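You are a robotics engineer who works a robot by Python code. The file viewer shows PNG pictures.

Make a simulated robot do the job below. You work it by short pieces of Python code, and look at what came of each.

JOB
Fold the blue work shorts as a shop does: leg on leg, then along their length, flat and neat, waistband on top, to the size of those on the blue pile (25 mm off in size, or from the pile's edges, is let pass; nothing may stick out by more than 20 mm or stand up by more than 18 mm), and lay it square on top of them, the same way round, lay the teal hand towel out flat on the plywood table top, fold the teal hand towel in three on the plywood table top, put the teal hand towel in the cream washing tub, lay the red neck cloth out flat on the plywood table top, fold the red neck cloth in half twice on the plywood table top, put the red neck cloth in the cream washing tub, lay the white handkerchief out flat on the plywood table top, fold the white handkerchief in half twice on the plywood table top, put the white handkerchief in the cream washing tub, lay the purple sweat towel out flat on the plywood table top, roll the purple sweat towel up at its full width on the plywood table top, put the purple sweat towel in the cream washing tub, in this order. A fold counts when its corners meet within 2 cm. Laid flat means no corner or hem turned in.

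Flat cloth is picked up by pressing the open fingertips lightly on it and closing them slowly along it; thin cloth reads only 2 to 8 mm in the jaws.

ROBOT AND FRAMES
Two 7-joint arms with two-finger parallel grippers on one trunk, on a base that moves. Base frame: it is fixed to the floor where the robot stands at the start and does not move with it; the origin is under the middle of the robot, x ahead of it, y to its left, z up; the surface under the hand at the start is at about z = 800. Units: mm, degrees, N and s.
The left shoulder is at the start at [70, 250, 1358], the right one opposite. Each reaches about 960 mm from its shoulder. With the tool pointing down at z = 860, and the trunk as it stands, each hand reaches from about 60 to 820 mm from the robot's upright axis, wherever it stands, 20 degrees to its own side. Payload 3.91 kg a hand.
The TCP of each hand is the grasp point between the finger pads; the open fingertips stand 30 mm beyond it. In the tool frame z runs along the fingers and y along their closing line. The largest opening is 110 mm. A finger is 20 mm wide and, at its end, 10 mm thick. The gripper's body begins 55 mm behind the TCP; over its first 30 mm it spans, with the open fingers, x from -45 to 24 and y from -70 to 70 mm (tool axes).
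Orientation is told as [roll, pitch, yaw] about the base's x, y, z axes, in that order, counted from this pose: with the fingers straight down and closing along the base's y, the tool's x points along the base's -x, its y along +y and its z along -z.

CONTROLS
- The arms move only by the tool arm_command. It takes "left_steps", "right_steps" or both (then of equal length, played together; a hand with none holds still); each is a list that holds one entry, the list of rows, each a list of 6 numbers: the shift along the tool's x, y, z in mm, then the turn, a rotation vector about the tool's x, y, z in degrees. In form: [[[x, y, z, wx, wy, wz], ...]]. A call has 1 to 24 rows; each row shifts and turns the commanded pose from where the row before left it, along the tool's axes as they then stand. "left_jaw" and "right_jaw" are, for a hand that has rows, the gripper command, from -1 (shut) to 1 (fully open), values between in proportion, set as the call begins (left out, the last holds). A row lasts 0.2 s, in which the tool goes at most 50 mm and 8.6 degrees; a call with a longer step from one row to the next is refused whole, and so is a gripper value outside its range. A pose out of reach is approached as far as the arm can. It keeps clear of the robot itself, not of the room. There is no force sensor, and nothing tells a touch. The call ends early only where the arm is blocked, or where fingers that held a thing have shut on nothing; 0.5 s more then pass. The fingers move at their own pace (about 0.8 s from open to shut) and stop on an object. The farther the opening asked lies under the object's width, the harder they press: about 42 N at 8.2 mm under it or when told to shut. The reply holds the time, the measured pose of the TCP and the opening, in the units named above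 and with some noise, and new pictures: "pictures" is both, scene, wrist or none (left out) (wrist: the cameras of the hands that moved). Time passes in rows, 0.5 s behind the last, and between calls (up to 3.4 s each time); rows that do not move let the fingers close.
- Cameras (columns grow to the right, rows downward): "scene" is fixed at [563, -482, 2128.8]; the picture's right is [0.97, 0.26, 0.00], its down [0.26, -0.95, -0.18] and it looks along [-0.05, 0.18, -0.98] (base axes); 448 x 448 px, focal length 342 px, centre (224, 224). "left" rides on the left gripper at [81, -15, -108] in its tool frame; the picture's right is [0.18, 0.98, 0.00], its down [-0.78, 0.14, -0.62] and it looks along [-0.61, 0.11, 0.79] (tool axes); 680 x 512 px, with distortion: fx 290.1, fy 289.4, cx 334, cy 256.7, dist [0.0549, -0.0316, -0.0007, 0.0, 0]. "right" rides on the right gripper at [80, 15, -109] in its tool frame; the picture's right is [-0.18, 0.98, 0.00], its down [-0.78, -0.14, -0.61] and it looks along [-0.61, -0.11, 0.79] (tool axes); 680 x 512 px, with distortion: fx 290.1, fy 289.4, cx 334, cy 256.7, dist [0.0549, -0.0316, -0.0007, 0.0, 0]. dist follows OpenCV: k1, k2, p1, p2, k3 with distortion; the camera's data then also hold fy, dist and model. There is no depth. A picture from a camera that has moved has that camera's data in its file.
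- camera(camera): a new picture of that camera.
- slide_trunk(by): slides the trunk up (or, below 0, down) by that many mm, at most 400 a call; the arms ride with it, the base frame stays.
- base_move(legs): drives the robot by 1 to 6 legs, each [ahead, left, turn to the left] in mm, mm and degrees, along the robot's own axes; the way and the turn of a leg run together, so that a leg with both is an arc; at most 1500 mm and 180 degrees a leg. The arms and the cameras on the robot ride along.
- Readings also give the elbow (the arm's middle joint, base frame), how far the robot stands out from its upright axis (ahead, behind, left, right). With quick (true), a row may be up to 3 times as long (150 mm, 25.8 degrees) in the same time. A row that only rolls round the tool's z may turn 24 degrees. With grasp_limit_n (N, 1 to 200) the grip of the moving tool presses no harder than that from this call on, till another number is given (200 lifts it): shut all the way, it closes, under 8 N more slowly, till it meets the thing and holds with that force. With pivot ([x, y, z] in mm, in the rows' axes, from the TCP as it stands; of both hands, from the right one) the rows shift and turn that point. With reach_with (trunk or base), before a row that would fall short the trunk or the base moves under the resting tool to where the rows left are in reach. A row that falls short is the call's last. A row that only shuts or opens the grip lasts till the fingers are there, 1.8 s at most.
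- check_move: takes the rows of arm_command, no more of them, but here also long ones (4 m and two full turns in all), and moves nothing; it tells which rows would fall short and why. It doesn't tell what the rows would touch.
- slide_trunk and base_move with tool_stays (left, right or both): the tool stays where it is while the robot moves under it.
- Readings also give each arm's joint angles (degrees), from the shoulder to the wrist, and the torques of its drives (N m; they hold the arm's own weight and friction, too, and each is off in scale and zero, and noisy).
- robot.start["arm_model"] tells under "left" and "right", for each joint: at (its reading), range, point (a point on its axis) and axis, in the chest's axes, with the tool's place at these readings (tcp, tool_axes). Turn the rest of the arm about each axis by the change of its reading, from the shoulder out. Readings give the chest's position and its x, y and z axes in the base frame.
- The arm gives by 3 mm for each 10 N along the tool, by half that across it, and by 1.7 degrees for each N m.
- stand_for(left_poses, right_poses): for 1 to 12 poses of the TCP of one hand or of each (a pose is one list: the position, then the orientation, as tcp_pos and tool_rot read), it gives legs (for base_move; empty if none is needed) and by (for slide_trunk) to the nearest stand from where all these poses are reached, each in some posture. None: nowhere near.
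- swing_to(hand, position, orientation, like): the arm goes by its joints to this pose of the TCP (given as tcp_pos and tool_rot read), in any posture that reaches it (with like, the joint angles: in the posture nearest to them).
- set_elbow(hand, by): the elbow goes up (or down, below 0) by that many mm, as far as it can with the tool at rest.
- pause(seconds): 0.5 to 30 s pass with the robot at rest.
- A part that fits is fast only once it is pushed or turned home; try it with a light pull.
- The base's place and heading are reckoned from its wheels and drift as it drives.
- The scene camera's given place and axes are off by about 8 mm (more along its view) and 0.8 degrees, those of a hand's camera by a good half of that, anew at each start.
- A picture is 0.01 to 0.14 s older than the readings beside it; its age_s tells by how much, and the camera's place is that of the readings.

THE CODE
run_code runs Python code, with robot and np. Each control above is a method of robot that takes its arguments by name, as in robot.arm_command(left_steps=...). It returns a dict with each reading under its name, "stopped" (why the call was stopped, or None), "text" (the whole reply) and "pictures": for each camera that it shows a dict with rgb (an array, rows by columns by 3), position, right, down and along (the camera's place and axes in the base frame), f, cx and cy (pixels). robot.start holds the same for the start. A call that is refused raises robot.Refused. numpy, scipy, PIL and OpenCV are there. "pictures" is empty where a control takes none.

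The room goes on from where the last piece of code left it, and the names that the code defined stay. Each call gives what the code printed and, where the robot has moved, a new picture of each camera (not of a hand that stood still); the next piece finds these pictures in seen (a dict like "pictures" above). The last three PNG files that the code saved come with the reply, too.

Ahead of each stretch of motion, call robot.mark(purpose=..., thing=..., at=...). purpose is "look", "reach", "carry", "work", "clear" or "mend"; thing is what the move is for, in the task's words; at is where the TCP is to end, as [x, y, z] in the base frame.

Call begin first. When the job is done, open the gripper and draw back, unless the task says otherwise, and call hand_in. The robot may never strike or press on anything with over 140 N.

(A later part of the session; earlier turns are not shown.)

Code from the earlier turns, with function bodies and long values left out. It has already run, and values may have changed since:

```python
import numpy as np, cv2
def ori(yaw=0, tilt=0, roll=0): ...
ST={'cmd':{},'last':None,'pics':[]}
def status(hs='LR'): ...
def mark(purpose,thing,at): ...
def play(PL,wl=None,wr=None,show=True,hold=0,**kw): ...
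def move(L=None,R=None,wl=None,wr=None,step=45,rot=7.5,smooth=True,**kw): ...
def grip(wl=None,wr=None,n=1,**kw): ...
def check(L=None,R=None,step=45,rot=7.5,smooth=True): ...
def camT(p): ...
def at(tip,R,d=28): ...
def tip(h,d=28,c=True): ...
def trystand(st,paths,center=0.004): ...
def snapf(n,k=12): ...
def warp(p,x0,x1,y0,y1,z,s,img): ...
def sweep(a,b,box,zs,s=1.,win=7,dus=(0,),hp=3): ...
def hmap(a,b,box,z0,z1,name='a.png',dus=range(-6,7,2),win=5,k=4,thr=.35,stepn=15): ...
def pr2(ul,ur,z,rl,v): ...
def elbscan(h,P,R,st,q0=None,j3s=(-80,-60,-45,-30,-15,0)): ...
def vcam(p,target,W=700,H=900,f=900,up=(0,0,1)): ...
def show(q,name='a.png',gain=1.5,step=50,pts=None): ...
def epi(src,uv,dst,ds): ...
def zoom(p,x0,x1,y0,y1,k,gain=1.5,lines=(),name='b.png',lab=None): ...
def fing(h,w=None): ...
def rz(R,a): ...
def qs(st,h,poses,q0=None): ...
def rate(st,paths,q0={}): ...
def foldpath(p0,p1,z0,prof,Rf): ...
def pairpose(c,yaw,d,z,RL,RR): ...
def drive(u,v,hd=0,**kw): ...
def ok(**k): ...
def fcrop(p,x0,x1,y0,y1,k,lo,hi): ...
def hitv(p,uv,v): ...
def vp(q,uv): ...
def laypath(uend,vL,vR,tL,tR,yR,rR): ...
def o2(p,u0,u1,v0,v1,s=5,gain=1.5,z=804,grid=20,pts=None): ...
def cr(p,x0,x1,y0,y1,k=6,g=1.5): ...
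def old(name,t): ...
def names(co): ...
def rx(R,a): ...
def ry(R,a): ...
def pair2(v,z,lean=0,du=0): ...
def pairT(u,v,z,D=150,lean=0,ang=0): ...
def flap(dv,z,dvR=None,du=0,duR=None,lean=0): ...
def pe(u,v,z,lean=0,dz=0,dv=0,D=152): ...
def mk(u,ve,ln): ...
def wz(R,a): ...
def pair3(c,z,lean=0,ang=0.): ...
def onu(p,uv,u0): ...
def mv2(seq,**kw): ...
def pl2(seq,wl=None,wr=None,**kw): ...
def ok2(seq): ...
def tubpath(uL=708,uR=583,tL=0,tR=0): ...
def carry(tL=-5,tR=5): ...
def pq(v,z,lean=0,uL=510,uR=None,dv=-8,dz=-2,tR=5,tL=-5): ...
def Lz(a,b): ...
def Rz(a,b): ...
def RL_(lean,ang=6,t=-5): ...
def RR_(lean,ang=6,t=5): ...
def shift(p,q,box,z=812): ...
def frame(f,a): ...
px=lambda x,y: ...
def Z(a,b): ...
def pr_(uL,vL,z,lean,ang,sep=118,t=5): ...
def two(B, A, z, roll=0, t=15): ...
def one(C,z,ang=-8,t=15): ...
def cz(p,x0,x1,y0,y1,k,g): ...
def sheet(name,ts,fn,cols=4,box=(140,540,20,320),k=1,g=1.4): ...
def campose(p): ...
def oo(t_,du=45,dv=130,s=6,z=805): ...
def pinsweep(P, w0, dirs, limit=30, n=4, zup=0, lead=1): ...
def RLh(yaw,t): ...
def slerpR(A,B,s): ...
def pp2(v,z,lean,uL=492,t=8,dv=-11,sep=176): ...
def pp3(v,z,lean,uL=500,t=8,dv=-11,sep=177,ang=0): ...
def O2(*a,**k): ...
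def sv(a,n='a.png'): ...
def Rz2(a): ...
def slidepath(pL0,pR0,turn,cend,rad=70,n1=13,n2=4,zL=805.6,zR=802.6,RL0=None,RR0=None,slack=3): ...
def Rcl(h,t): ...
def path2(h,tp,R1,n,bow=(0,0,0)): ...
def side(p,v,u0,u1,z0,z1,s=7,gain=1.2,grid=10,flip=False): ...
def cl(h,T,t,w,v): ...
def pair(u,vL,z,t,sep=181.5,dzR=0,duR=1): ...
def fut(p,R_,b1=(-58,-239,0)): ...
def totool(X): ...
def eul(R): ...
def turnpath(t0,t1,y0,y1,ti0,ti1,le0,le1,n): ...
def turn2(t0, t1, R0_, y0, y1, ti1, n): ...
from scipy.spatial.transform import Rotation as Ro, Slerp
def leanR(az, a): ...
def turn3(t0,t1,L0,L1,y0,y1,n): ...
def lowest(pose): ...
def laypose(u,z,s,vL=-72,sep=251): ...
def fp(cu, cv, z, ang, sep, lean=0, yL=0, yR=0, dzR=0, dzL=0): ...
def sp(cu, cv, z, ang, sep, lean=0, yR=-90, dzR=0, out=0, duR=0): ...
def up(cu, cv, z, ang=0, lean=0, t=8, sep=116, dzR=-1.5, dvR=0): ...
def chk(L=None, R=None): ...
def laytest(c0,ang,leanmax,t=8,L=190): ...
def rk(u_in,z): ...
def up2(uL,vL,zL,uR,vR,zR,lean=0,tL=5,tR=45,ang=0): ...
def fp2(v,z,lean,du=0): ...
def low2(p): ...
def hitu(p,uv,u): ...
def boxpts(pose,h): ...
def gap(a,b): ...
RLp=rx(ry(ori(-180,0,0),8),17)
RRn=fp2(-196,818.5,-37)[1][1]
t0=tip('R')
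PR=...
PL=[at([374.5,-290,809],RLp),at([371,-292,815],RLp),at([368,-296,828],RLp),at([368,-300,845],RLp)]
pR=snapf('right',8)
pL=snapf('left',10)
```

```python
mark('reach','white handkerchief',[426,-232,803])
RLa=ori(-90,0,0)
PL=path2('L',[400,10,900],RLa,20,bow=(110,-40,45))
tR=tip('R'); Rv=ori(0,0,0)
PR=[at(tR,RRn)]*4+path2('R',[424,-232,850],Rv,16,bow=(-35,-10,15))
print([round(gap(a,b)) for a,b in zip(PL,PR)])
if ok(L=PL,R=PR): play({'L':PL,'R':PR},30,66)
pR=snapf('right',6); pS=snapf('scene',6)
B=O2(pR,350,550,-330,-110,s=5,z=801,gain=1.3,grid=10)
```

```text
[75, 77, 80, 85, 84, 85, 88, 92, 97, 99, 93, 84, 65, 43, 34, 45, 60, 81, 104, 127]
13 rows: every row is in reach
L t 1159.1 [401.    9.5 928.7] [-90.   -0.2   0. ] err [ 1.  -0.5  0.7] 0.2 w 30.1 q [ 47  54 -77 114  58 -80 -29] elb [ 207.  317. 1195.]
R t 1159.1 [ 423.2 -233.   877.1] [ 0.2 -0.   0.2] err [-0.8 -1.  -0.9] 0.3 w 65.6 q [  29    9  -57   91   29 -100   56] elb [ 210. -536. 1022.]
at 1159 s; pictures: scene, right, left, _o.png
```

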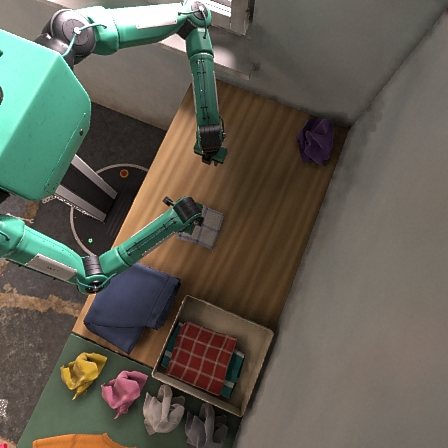

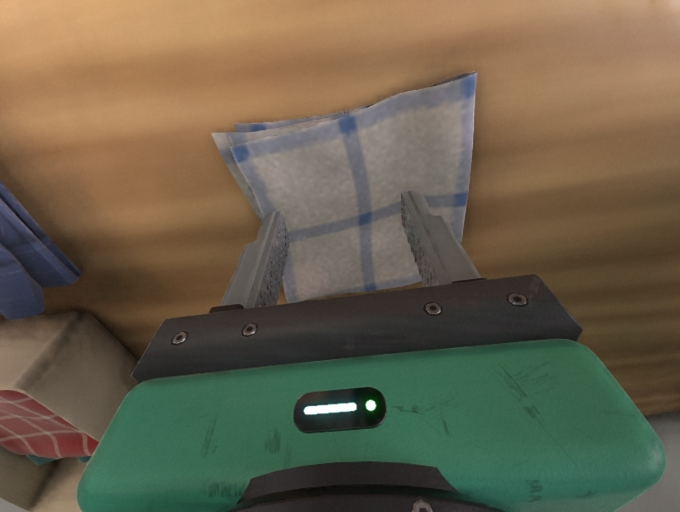

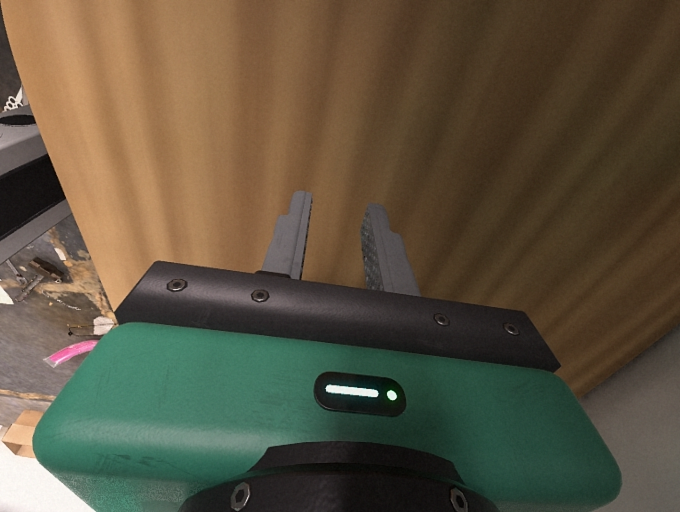

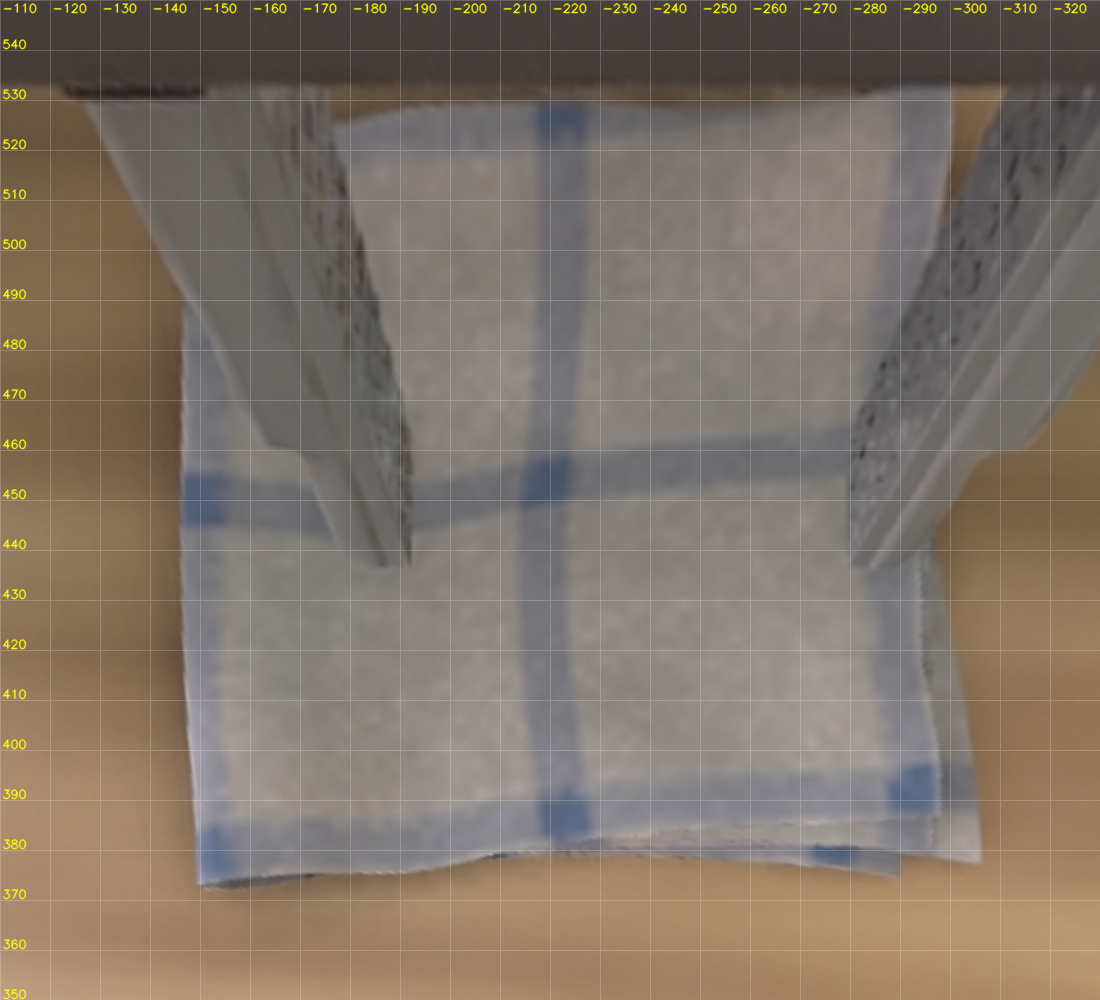

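```python
import inspect
status()
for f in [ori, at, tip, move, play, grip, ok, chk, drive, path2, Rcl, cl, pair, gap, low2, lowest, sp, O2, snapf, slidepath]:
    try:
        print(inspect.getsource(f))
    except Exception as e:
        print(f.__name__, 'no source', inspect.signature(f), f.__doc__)
```

```text
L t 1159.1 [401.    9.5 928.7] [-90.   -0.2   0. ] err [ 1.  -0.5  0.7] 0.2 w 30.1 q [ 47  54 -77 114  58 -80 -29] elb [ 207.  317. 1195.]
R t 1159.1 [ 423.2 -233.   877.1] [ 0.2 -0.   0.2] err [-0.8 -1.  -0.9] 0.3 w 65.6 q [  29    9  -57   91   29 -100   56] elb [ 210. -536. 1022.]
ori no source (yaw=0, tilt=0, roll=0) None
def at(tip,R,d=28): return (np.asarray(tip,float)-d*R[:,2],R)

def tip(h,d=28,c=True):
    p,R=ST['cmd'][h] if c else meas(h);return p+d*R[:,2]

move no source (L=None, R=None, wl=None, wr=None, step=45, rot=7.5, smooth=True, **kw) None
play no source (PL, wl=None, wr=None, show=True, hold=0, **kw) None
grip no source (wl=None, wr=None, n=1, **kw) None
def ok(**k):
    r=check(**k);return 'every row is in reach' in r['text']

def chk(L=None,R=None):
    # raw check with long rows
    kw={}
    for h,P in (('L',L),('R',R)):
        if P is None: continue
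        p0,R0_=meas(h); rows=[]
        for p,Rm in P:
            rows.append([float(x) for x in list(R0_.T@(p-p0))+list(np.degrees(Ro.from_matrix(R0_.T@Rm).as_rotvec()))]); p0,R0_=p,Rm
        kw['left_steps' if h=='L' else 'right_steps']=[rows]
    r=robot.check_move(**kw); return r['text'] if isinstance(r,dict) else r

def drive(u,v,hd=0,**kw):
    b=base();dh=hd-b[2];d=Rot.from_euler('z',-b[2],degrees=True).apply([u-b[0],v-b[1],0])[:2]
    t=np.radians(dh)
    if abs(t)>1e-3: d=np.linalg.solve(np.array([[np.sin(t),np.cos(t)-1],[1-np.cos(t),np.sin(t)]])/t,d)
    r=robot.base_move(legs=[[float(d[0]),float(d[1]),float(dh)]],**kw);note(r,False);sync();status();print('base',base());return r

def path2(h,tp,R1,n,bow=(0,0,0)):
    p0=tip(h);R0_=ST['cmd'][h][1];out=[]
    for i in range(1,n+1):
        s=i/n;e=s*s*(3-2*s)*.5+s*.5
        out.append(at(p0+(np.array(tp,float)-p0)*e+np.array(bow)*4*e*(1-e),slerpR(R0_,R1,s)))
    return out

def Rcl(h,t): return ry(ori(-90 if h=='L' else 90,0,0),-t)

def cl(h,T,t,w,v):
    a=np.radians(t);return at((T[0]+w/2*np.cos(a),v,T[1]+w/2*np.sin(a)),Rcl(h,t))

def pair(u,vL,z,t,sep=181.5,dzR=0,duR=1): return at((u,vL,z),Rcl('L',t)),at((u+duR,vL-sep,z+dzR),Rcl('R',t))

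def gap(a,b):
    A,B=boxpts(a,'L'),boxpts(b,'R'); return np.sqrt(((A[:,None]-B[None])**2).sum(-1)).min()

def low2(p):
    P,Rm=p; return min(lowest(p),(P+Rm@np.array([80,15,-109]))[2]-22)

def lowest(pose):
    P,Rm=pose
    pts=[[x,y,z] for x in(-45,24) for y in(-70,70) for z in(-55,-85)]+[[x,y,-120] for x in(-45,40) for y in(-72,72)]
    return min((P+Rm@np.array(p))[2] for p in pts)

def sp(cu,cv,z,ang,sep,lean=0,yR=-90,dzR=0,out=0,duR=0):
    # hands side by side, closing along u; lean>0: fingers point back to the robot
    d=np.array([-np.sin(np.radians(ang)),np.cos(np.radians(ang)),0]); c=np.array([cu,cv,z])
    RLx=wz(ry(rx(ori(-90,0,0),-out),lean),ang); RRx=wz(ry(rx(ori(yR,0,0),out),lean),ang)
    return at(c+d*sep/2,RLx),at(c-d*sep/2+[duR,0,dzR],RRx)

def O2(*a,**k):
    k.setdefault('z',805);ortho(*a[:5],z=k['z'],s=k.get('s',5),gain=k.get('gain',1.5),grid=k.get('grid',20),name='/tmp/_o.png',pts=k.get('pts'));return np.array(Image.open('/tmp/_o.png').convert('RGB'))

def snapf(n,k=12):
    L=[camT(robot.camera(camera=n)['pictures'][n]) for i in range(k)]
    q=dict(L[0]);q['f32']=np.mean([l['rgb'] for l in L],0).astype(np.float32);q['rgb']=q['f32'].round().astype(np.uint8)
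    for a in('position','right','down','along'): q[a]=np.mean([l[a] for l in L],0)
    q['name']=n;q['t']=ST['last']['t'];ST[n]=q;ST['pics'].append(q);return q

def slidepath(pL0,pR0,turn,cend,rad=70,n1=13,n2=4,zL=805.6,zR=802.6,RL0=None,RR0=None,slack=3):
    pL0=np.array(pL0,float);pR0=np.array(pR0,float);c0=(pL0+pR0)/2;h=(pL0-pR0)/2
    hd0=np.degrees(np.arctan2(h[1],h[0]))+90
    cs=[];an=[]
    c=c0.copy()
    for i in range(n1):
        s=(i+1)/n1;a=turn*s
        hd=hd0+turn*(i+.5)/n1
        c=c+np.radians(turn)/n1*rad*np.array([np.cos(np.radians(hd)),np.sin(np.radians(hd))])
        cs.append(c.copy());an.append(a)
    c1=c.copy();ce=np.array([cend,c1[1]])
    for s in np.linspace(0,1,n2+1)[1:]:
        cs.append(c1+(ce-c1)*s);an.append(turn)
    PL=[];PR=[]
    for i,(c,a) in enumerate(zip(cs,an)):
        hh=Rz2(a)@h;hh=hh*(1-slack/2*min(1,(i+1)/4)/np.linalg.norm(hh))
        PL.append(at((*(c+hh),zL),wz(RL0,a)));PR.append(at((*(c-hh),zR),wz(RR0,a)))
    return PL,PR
at 1159 s; pictures: none, as the robot has not moved
```

```python
ps=snapf('scene',8); pr=snapf('right',8); pl=snapf('left',8)
a=O2(ps,140,880,-800,420,s=1.0,gain=1.0,grid=100); sv(a,'a.png')
b=O2(pr,330,580,-340,-110,s=4,z=800,gain=1.0); sv(b,'b.png')
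sv(pr['rgb'],'c.png')
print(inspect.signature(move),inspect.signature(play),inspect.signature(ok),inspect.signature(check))
```

```text
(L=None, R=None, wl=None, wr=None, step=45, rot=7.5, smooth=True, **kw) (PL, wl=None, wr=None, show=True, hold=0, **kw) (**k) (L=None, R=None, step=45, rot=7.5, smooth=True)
at 1159 s; pictures: _o.png, b.png, c.png
```

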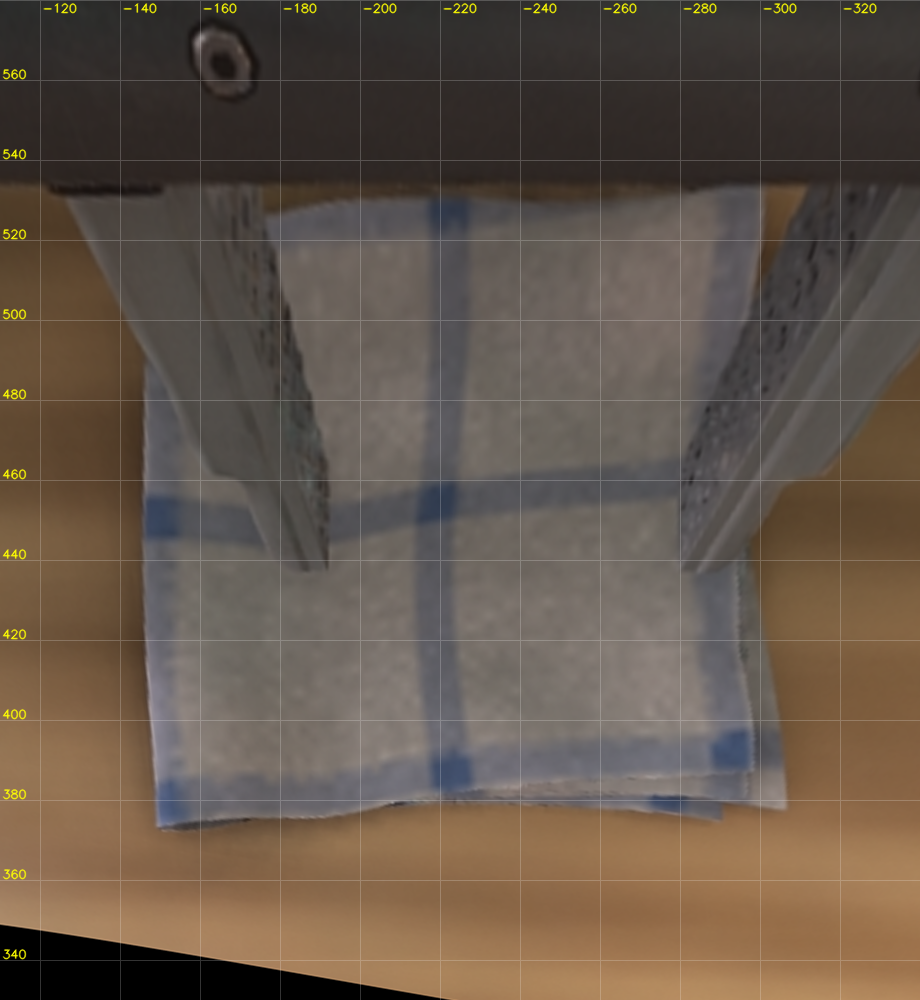

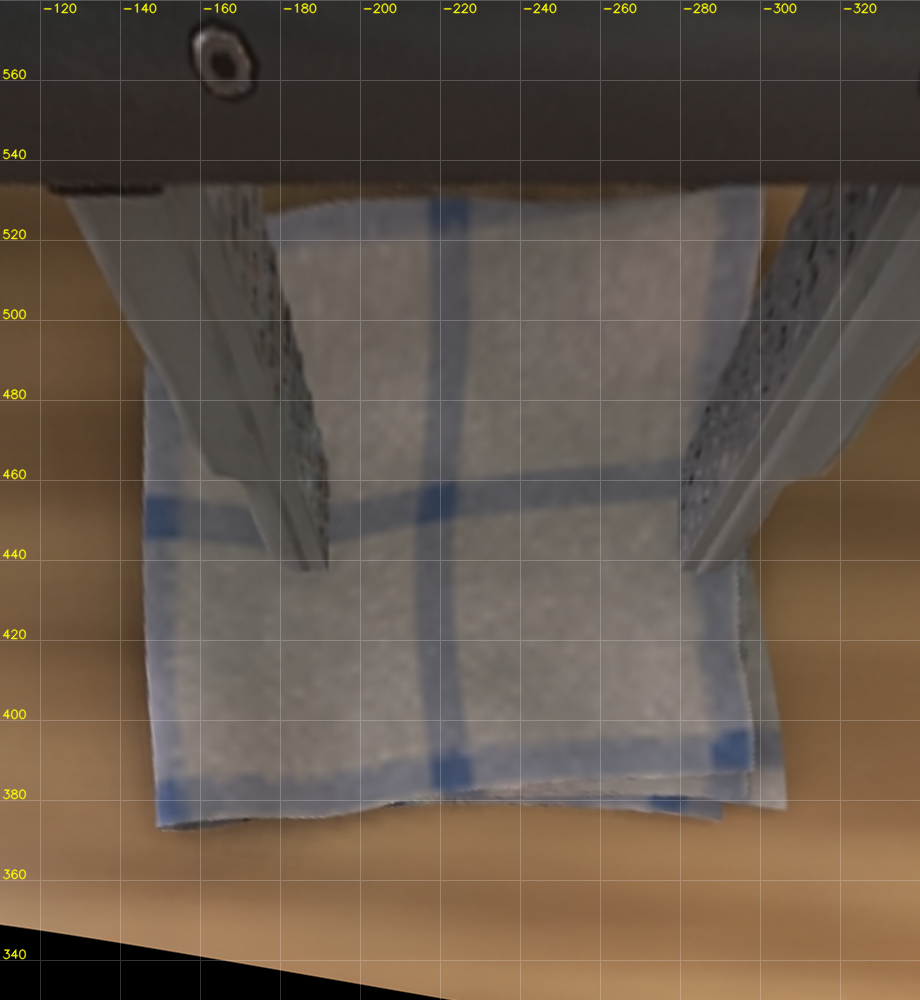

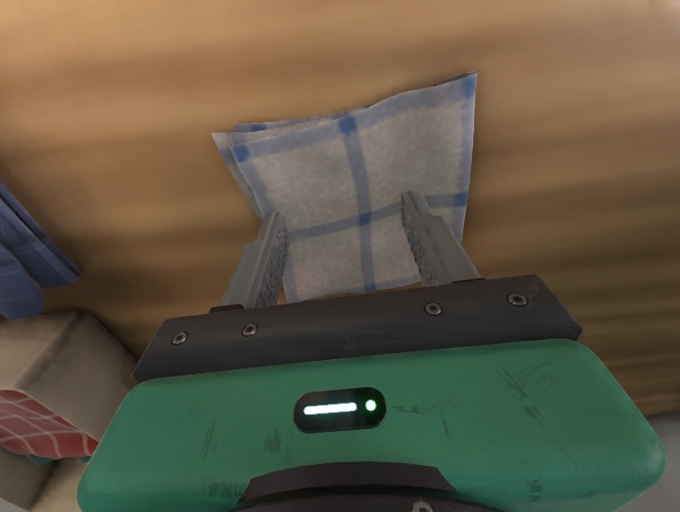

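View /tmp/a.png

```text
The path /tmp/a.png does not exist. Please provide a valid path.
```

```python
a=O2(ps,140,880,-800,420,s=0.9,gain=1.0,grid=100); sv(a,'a.png')
R_=ori(0,0,0)
P=[at((424,-232,802.6),R_)]+[at((u,-232,802.6),R_) for u in np.linspace(424,180,8)[1:]]
print(chk(R=P))
print(rate((-58,-240,-0.8,1359),{'R':[at((424,-232,803),R_),at((180,-232,803),R_)]}))
```

```text
every row is in reach
(-58, -240, -0.8, 1359)  | R e0 j2 10..17 j4 84..112 j6 97 j7 59..82 elb v-596..-545 u122..227 z990
None
at 1159 s; pictures: scene, _o.png, a.png
```

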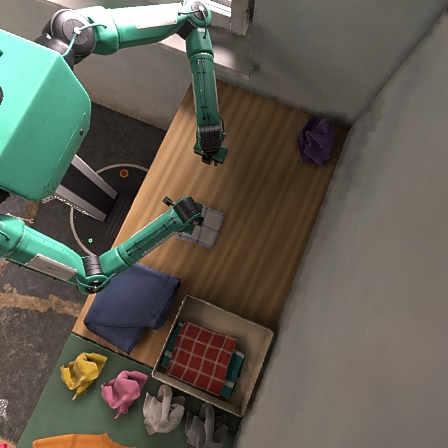

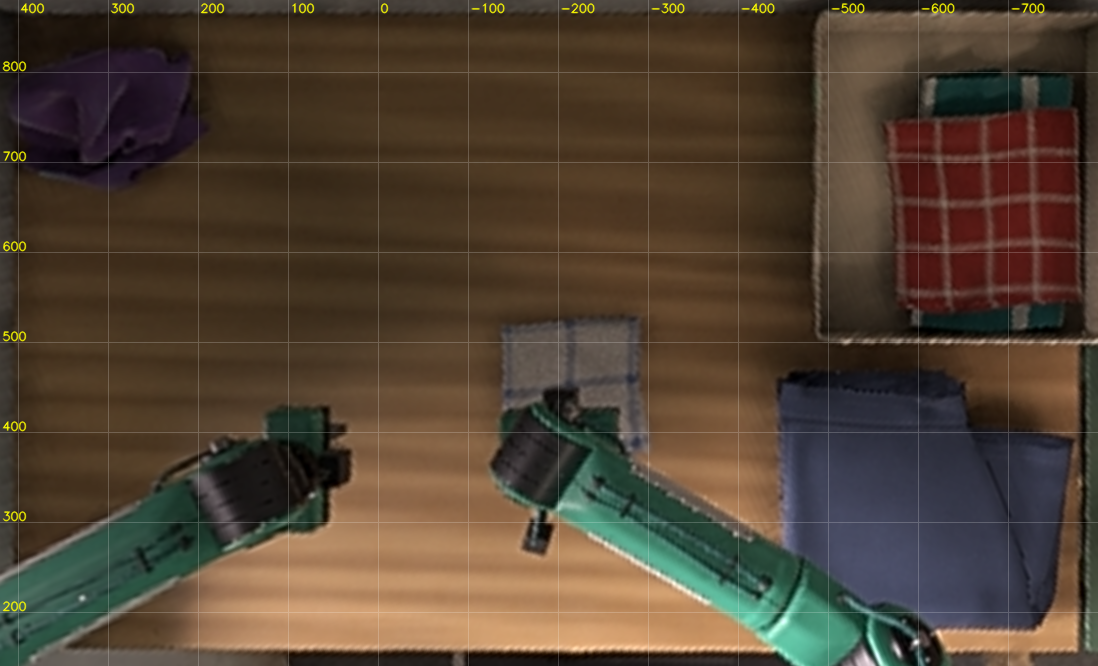

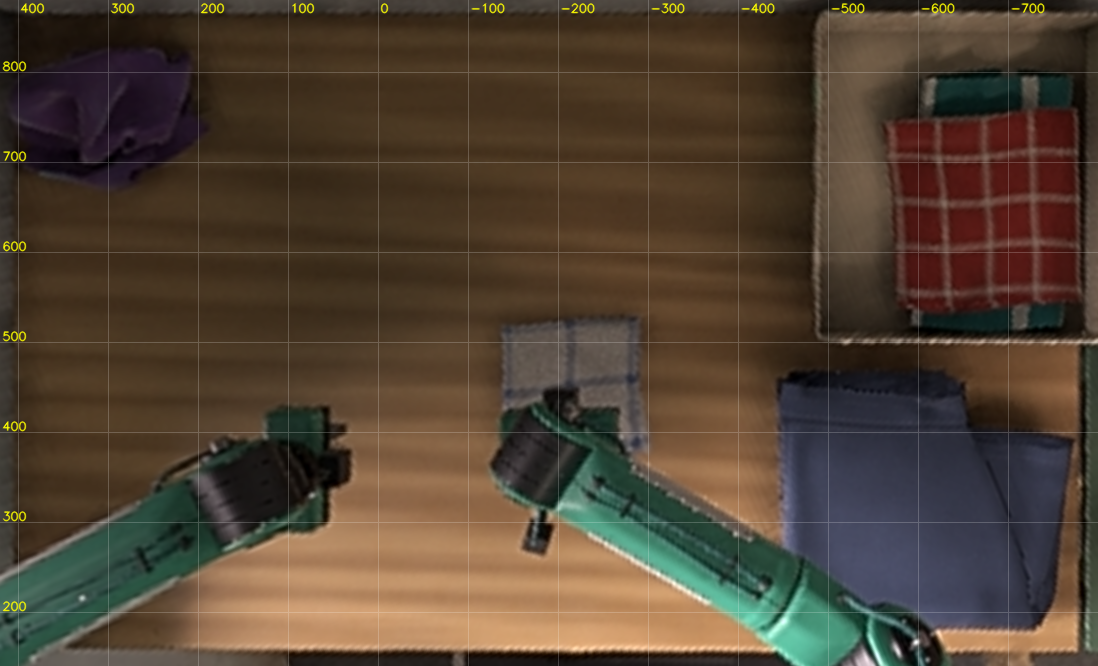

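```python
R_=ori(0,0,0)
mark('reach','white handkerchief',(424,-232,830.6))
P=[at((424,-232,z),R_) for z in (835,820,810,805,802.8)]
if ok(R=P): play({'R':P})
mark('carry','white handkerchief',(180,-232,830.6))
P=[at((u,-232,802.8),R_) for u in (420,410,396,380,364)]
if ok(R=P): play({'R':P})
pr=snapf('right',8)
b=O2(pr,270,520,-340,-110,s=4,z=803,gain=1.1); sv(b,'b.png'); sv(pr['rgb'],'c.png')
```

```text
2 rows: every row is in reach
R t 1160.4 [ 423.1 -232.5  833.1] [0.2 0.2 0. ] err [-0.9 -0.5  2.3] 0.3 w 65.6 q [ 27   8 -58  86  27 -94  55] elb [ 200. -533. 1016.]
2 rows: every row is in reach
R t 1161.8 [ 363.7 -232.5  832.6] [ 0.3  0.4 -0.2] err [-0.3 -0.5  1.8] 0.5 w 65.6 q [ 22  11 -61  94  24 -96  60] elb [ 168. -549. 1003.]
at 1162 s; pictures: scene, right, _o.png, b.png, c.png
```

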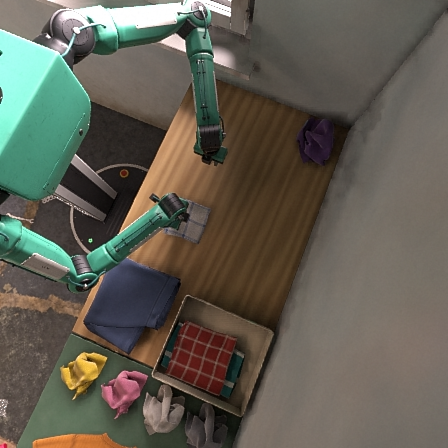

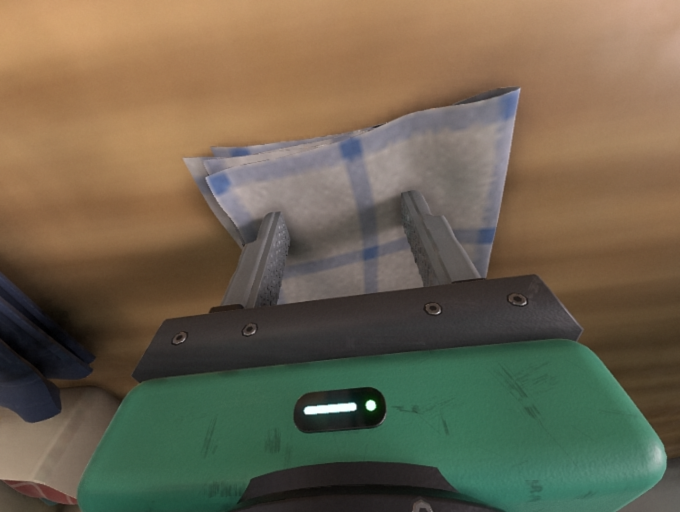

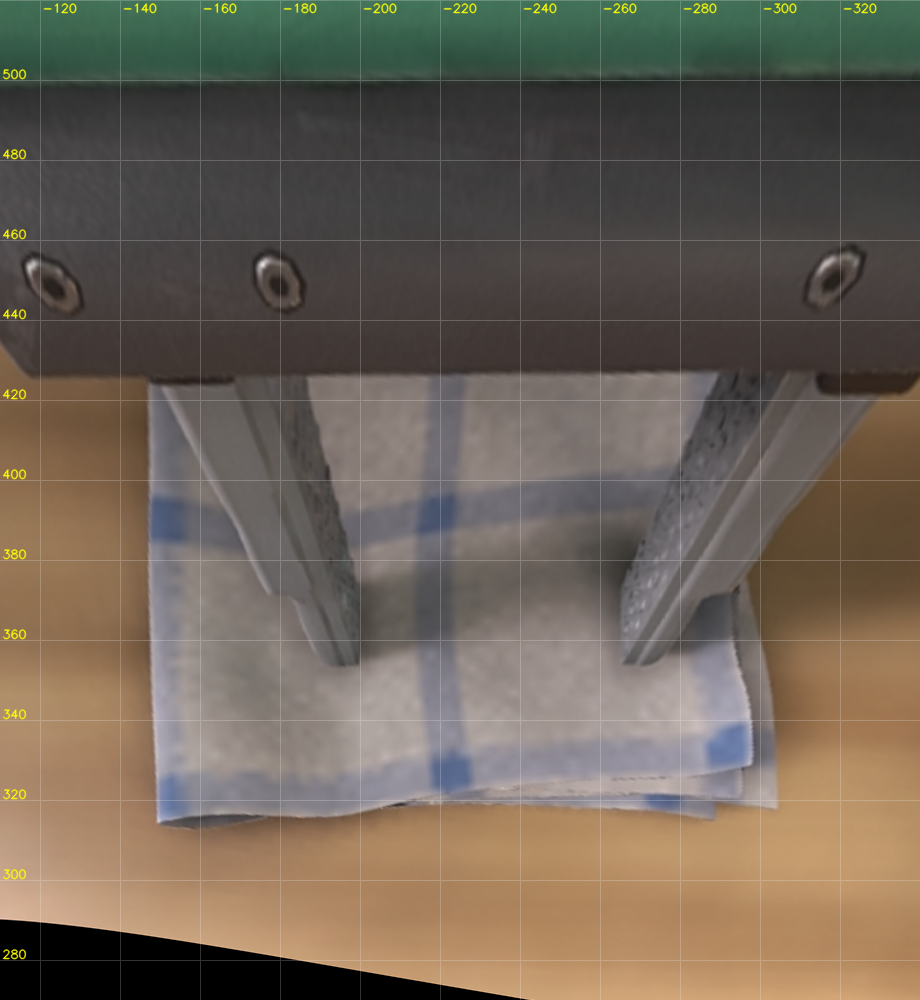

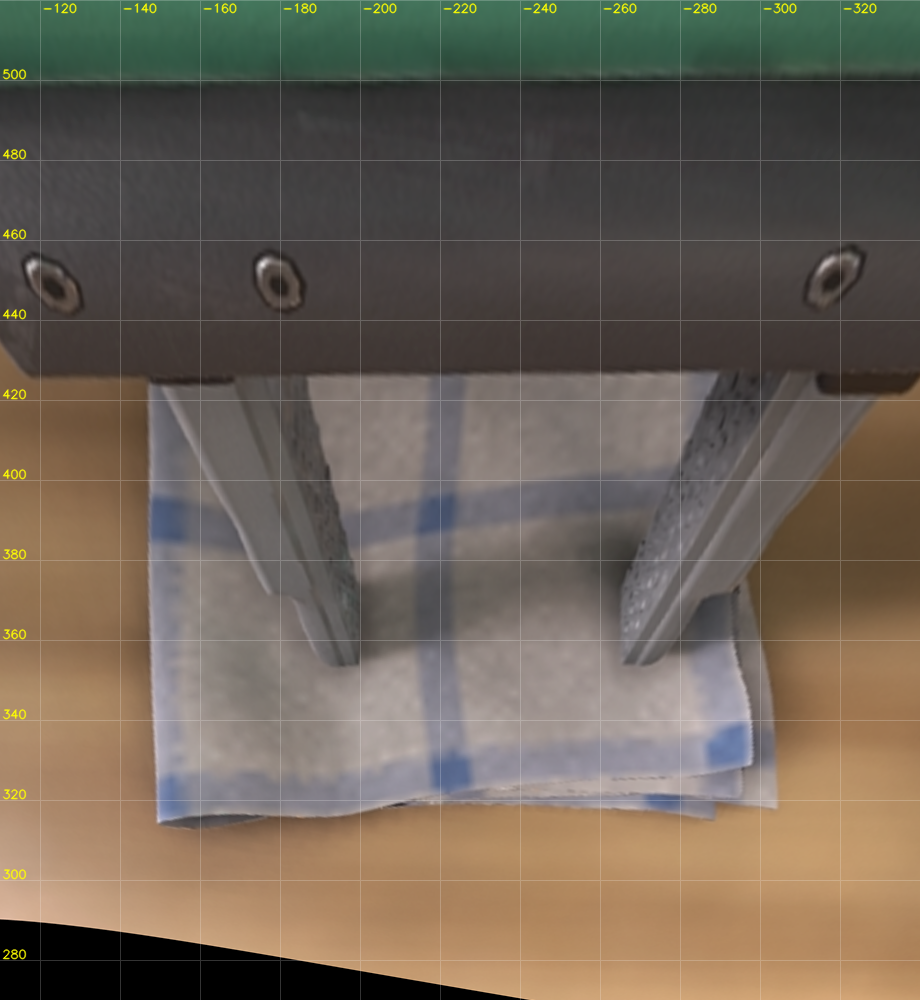

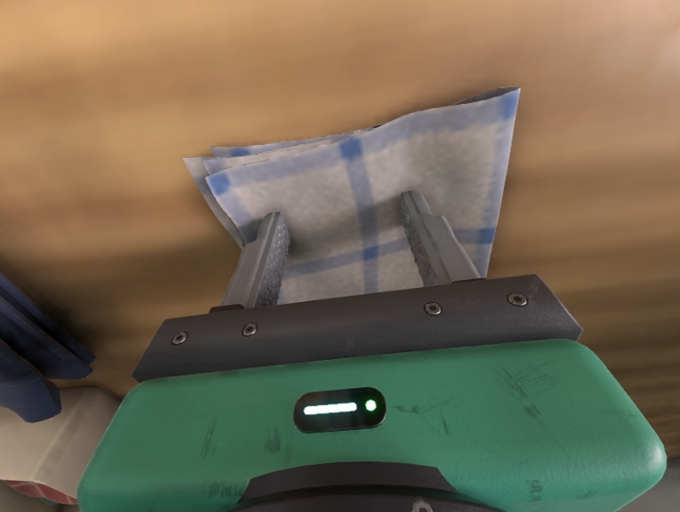

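```python
P=[at((u,-232,802.8),R_) for u in (356,340,320,298,276,254,232,212,196,186,181)]
if ok(R=P): play({'R':P})
pr=snapf('right',8)
b=O2(pr,90,340,-340,-110,s=4,z=803,gain=1.1); sv(b,'b.png'); sv(pr['rgb'],'c.png')
```

```text
5 rows: every row is in reach
R t 1164.3 [ 180.5 -232.9  832. ] [ 0.4  0.3 -0.1] err [-0.5 -0.9  1.2] 0.5 w 65.6 q [   7   16  -70  113   12 -100   72] elb [  60. -582.  979.]
at 1164 s; pictures: scene, right, _o.png, b.png, c.png
```

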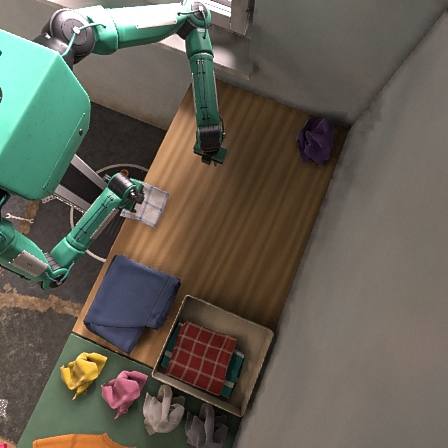

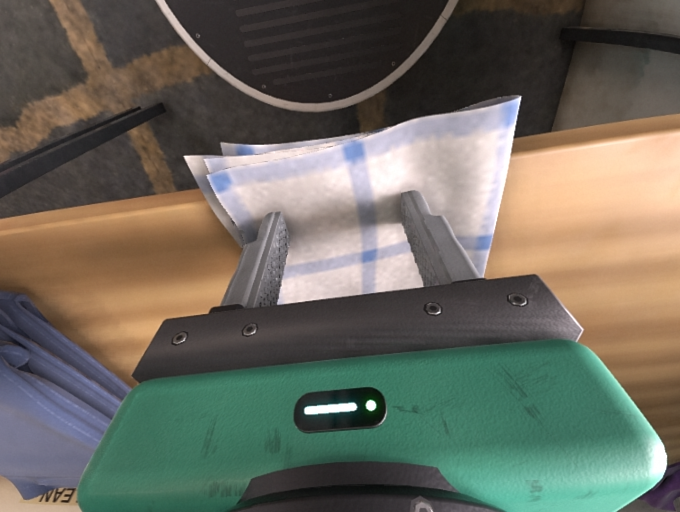

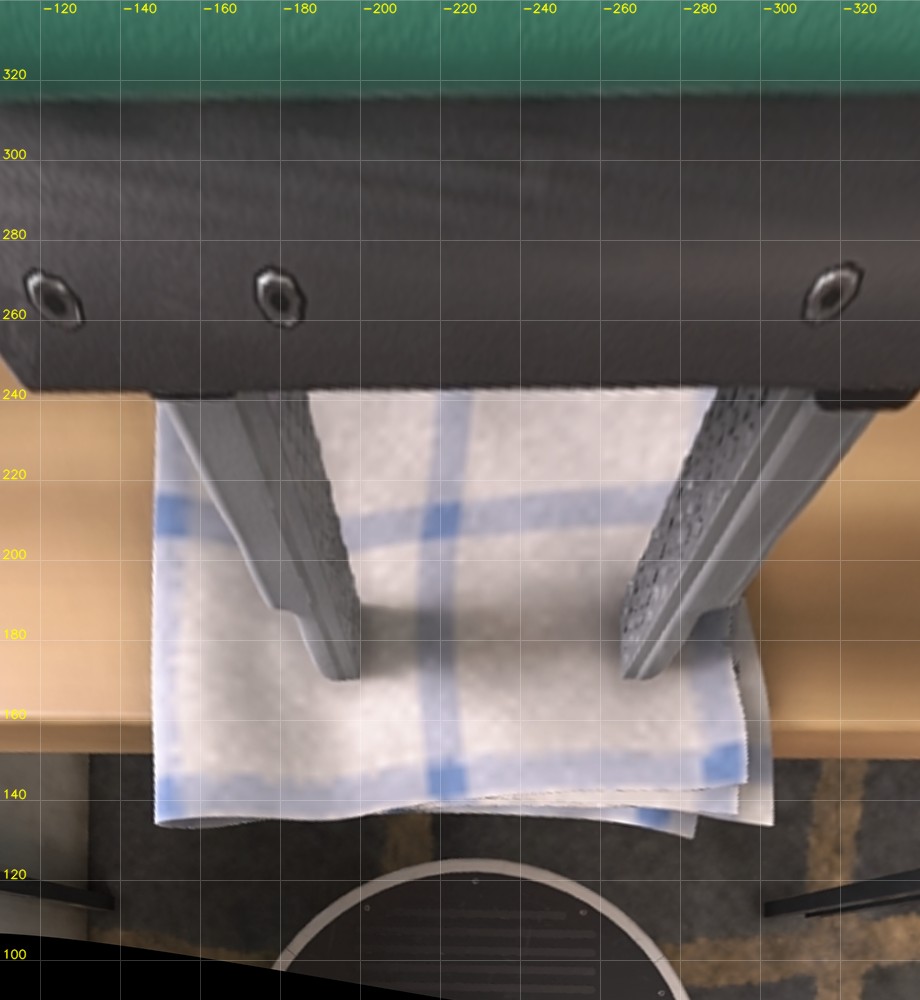

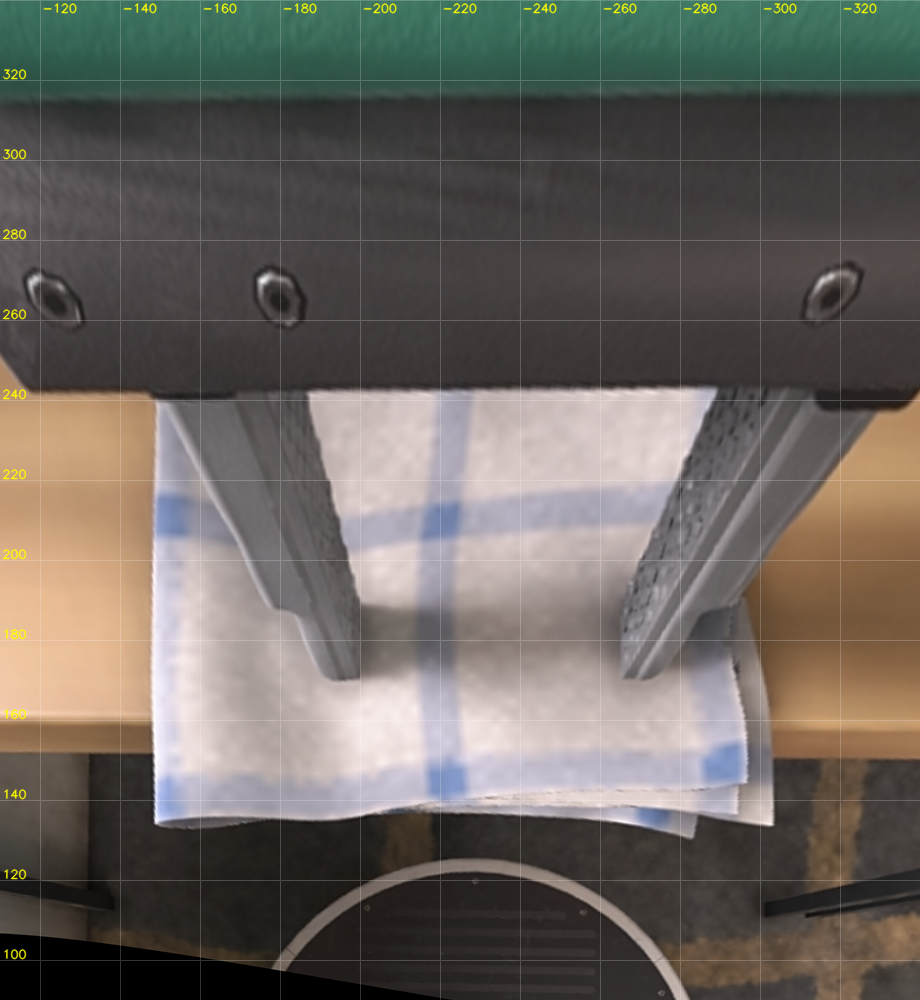

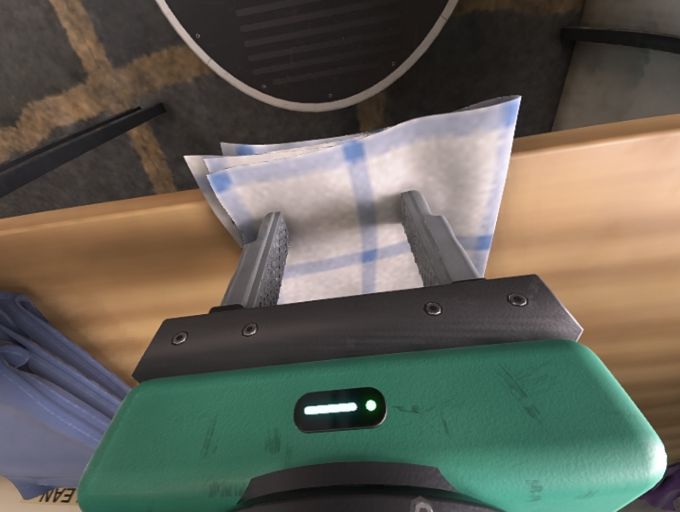

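```python
P=[at((u,-232,802.8),R_) for u in (178,174)]
if ok(R=P): play({'R':P})
mark('clear','white handkerchief',(174,-232,880))
P=[at((174,-232,z),R_) for z in (806,814,830,850)]
if ok(R=P): play({'R':P})
pr=snapf('right',8)
b=O2(pr,90,340,-340,-110,s=4,z=801,gain=1.1); sv(pr['rgb'],'c.png')
for t in (78,45,30,20):
  for spl in (0,5,8,10,12,15):
    a=at((157,-162,803),wz(Rcl('L',t),-spl)); b_=at((157,-275,803),wz(Rcl('R',t),spl))
    print(t,spl,round(gap(a,b_),1),end=' | ')
  print()
print(Rcl('L',78).round(2)); print(Rcl('R',78).round(2))
```

```text
1 rows: every row is in reach
R t 1165.0 [ 173.5 -233.2  832. ] [ 0.3  0.3 -0.1] err [-0.5 -1.2  1.2] 0.4 w 65.6 q [   6   16  -71  113   11 -100   72] elb [  57. -584.  979.]
2 rows: every row is in reach
R t 1166.3 [ 173.1 -232.6  878.5] [0.2 0.1 0.3] err [-0.9 -0.6  0.5] 0.4 w 65.6 q [   8   15  -70  120   13 -107   73] elb [  65. -579.  978.]
78 0 23.0 | 78 5 35.0 | 78 8 42.4 | 78 10 47.5 | 78 12 52.7 | 78 15 60.6 | 
45 0 23.0 | 45 5 24.9 | 45 8 26.4 | 45 10 27.6 | 45 12 28.8 | 45 15 30.8 | 
30 0 23.0 | 30 5 20.0 | 30 8 18.6 | 30 10 17.7 | 30 12 17.0 | 30 15 16.2 | 
20 0 23.0 | 20 5 16.8 | 20 8 13.5 | 20 10 11.4 | 20 12 9.4 | 20 15 6.7 | 
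[[-0.   0.2  1. ]
 [ 1.   0.   0. ]
 [-0.   1.  -0.2]]
[[-0.  -0.2  1. ]
 [-1.   0.   0. ]
 [-0.  -1.  -0.2]]
at 1166 s; pictures: scene, right, _o.png, c.png
```

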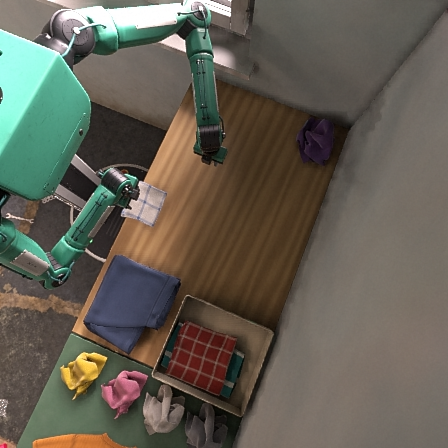

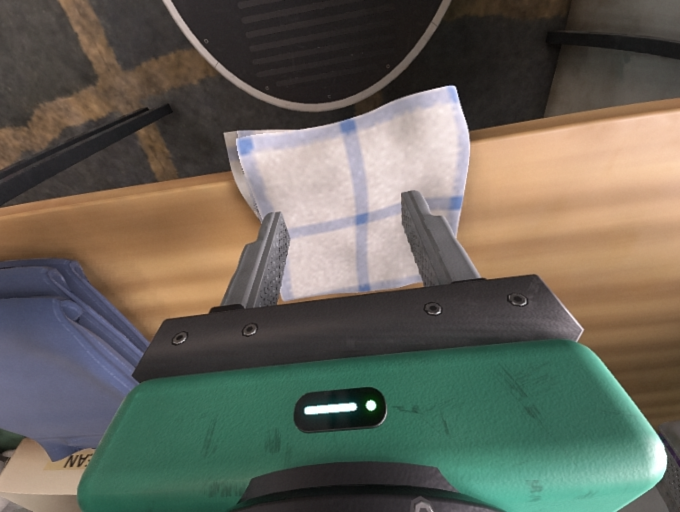

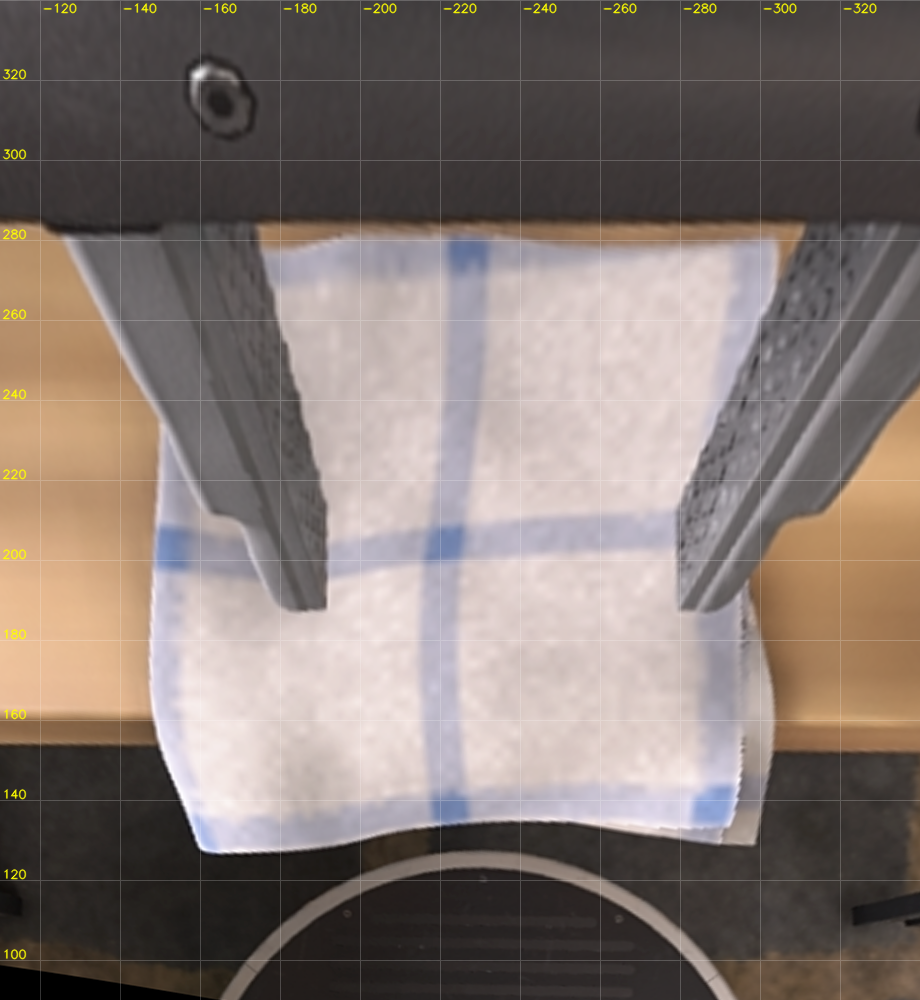

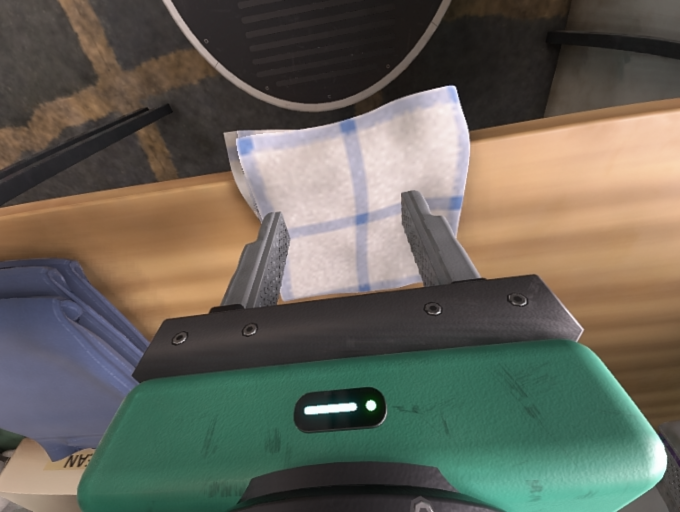

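```python
SPL=8
def Rs(h,t,s=None):
    s=SPL if s is None else s
    return Rcl(h,t)@Ro.from_euler('y',-s,degrees=True).as_matrix()
def cl2(h,T,t,w,v):
    a=np.radians(t);return at((T[0]+w/2*np.cos(a),v,T[1]+w/2*np.sin(a)),Rs(h,t))
def pair2(u,vL,z,t,sep=113,dzR=0,duR=0): return at((u,vL,z),Rs('L',t)),at((u+duR,vL-sep,z+dzR),Rs('R',t))
print(Rs('L',78)[:,2].round(2),Rs('R',78)[:,2].round(2))
for t in (78,45,20): print(gap(*pair2(157,-162,803,t)))
for bu in (-290,-320,-350):
  for bv in (-220,):
    rate((bu,bv,0,1359),{'L':[cl2('L',(105,772),78,52,-162),cl2('L',(156,772),78,52,-162),cl2('L',(158,803),78,2,-162),pair2(230,-162,1020,20)[0]],'R':[cl2('R',(105,772),78,52,-275),cl2('R',(156,772),78,52,-275),cl2('R',(158,803),78,2,-275),pair2(230,-162,1020,20)[1]]})
print(ST['last'].keys())
```

```text
[ 1.  -0.1 -0.2] [ 1.   0.1 -0.2]
46.9786085726295
46.9786085726295
46.9786085726295
(-290, -220, 0, 1359)  | L e0 j2 26..27 j4 91..117 j6 95 j7 -21..21 elb v188..201 u-164..41 z996 | R e0 j2 25..30 j4 90..117 j6 91 j7 -16..27 elb v-654..-625 u-118..61 z1008
(-320, -220, 0, 1359)  | L e0 j2 25..27 j4 88..113 j6 92 j7 -23..21 elb v183..199 u-176..24 z997 | R e0 j2 25..29 j4 88..112 j6 87 j7 -17..28 elb v-653..-622 u-127..44 z1013
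(-350, -220, 0, 1359)  | L e0 j2 24..27 j4 86..108 j6 89 j7 -25..21 elb v177..196 u-190..7 z999 | R e0 j2 24..29 j4 86..107 j6 84 j7 -19..29 elb v-649..-619 u-138..26 z1018
dict_keys(['stopped', 'text', 't', 'left_tcp_pos', 'left_tool_rot', 'left_width', 'left_joint angles', 'left_joint torques', 'left_elbow', 'right_tcp_pos', 'right_tool_rot', 'right_width', 'right_joint angles', 'right_joint torques', 'right_elbow', "right joints allow a turn about the tool's z of", 'trunk travel left (down, up)', 'robot x, y, heading', 'stands out', 'chest position', 'chest axes', 'pictures'])
at 1166 s; pictures: none, as the robot has not moved
```

```python
gL=cl2('L',(104,776),78,52,-163); gR=cl2('R',(104,776),78,52,-276)
mark('reach','white handkerchief',gR[0])
drive(-290,-222,0)
tL=gL[0]+28*gL[1][:,2]; tR=gR[0]+28*gR[1][:,2]
PL=path2('L',tL,gL[1],16,bow=(-25,15,15)); PR=path2('R',tR,gR[1],16,bow=(0,-20,10))
print([round(gap(a,b)) for a,b in zip(PL,PR)])
print([ (np.round(a[0]+28*a[1][:,2])).tolist() for a in PL[::3]])
print(ok(L=PL,R=PR))
```

```text
L t 1168.7 [165.5  32.2 928.3] [-89.4  -0.2   0. ] err [0. 0. 0.] 0.0 w 30.1 q [ 47  53 -77 114  58 -80 -29] elb [ -30.  338. 1195.]
R t 1168.7 [ -59.6 -212.   877.5] [0.8 0.1 0.2] err [0. 0. 0.] 0.0 w 65.6 q [   8   15  -70  120   13 -107   73] elb [-165. -558.  978.]
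base [-292.5 -218.9   -0.2 1363.8]
[160, 149, 138, 125, 113, 101, 91, 81, 73, 65, 60, 55, 49, 46, 45, 47]
[[160.0, 27.0, 899.0], [138.0, 2.0, 890.0], [117.0, -36.0, 873.0], [106.0, -82.0, 849.0], [105.0, -128.0, 822.0], [109.0, -163.0, 801.0]]
16 rows: every row is in reach
True
at 1169 s; pictures: scene, right, left
```

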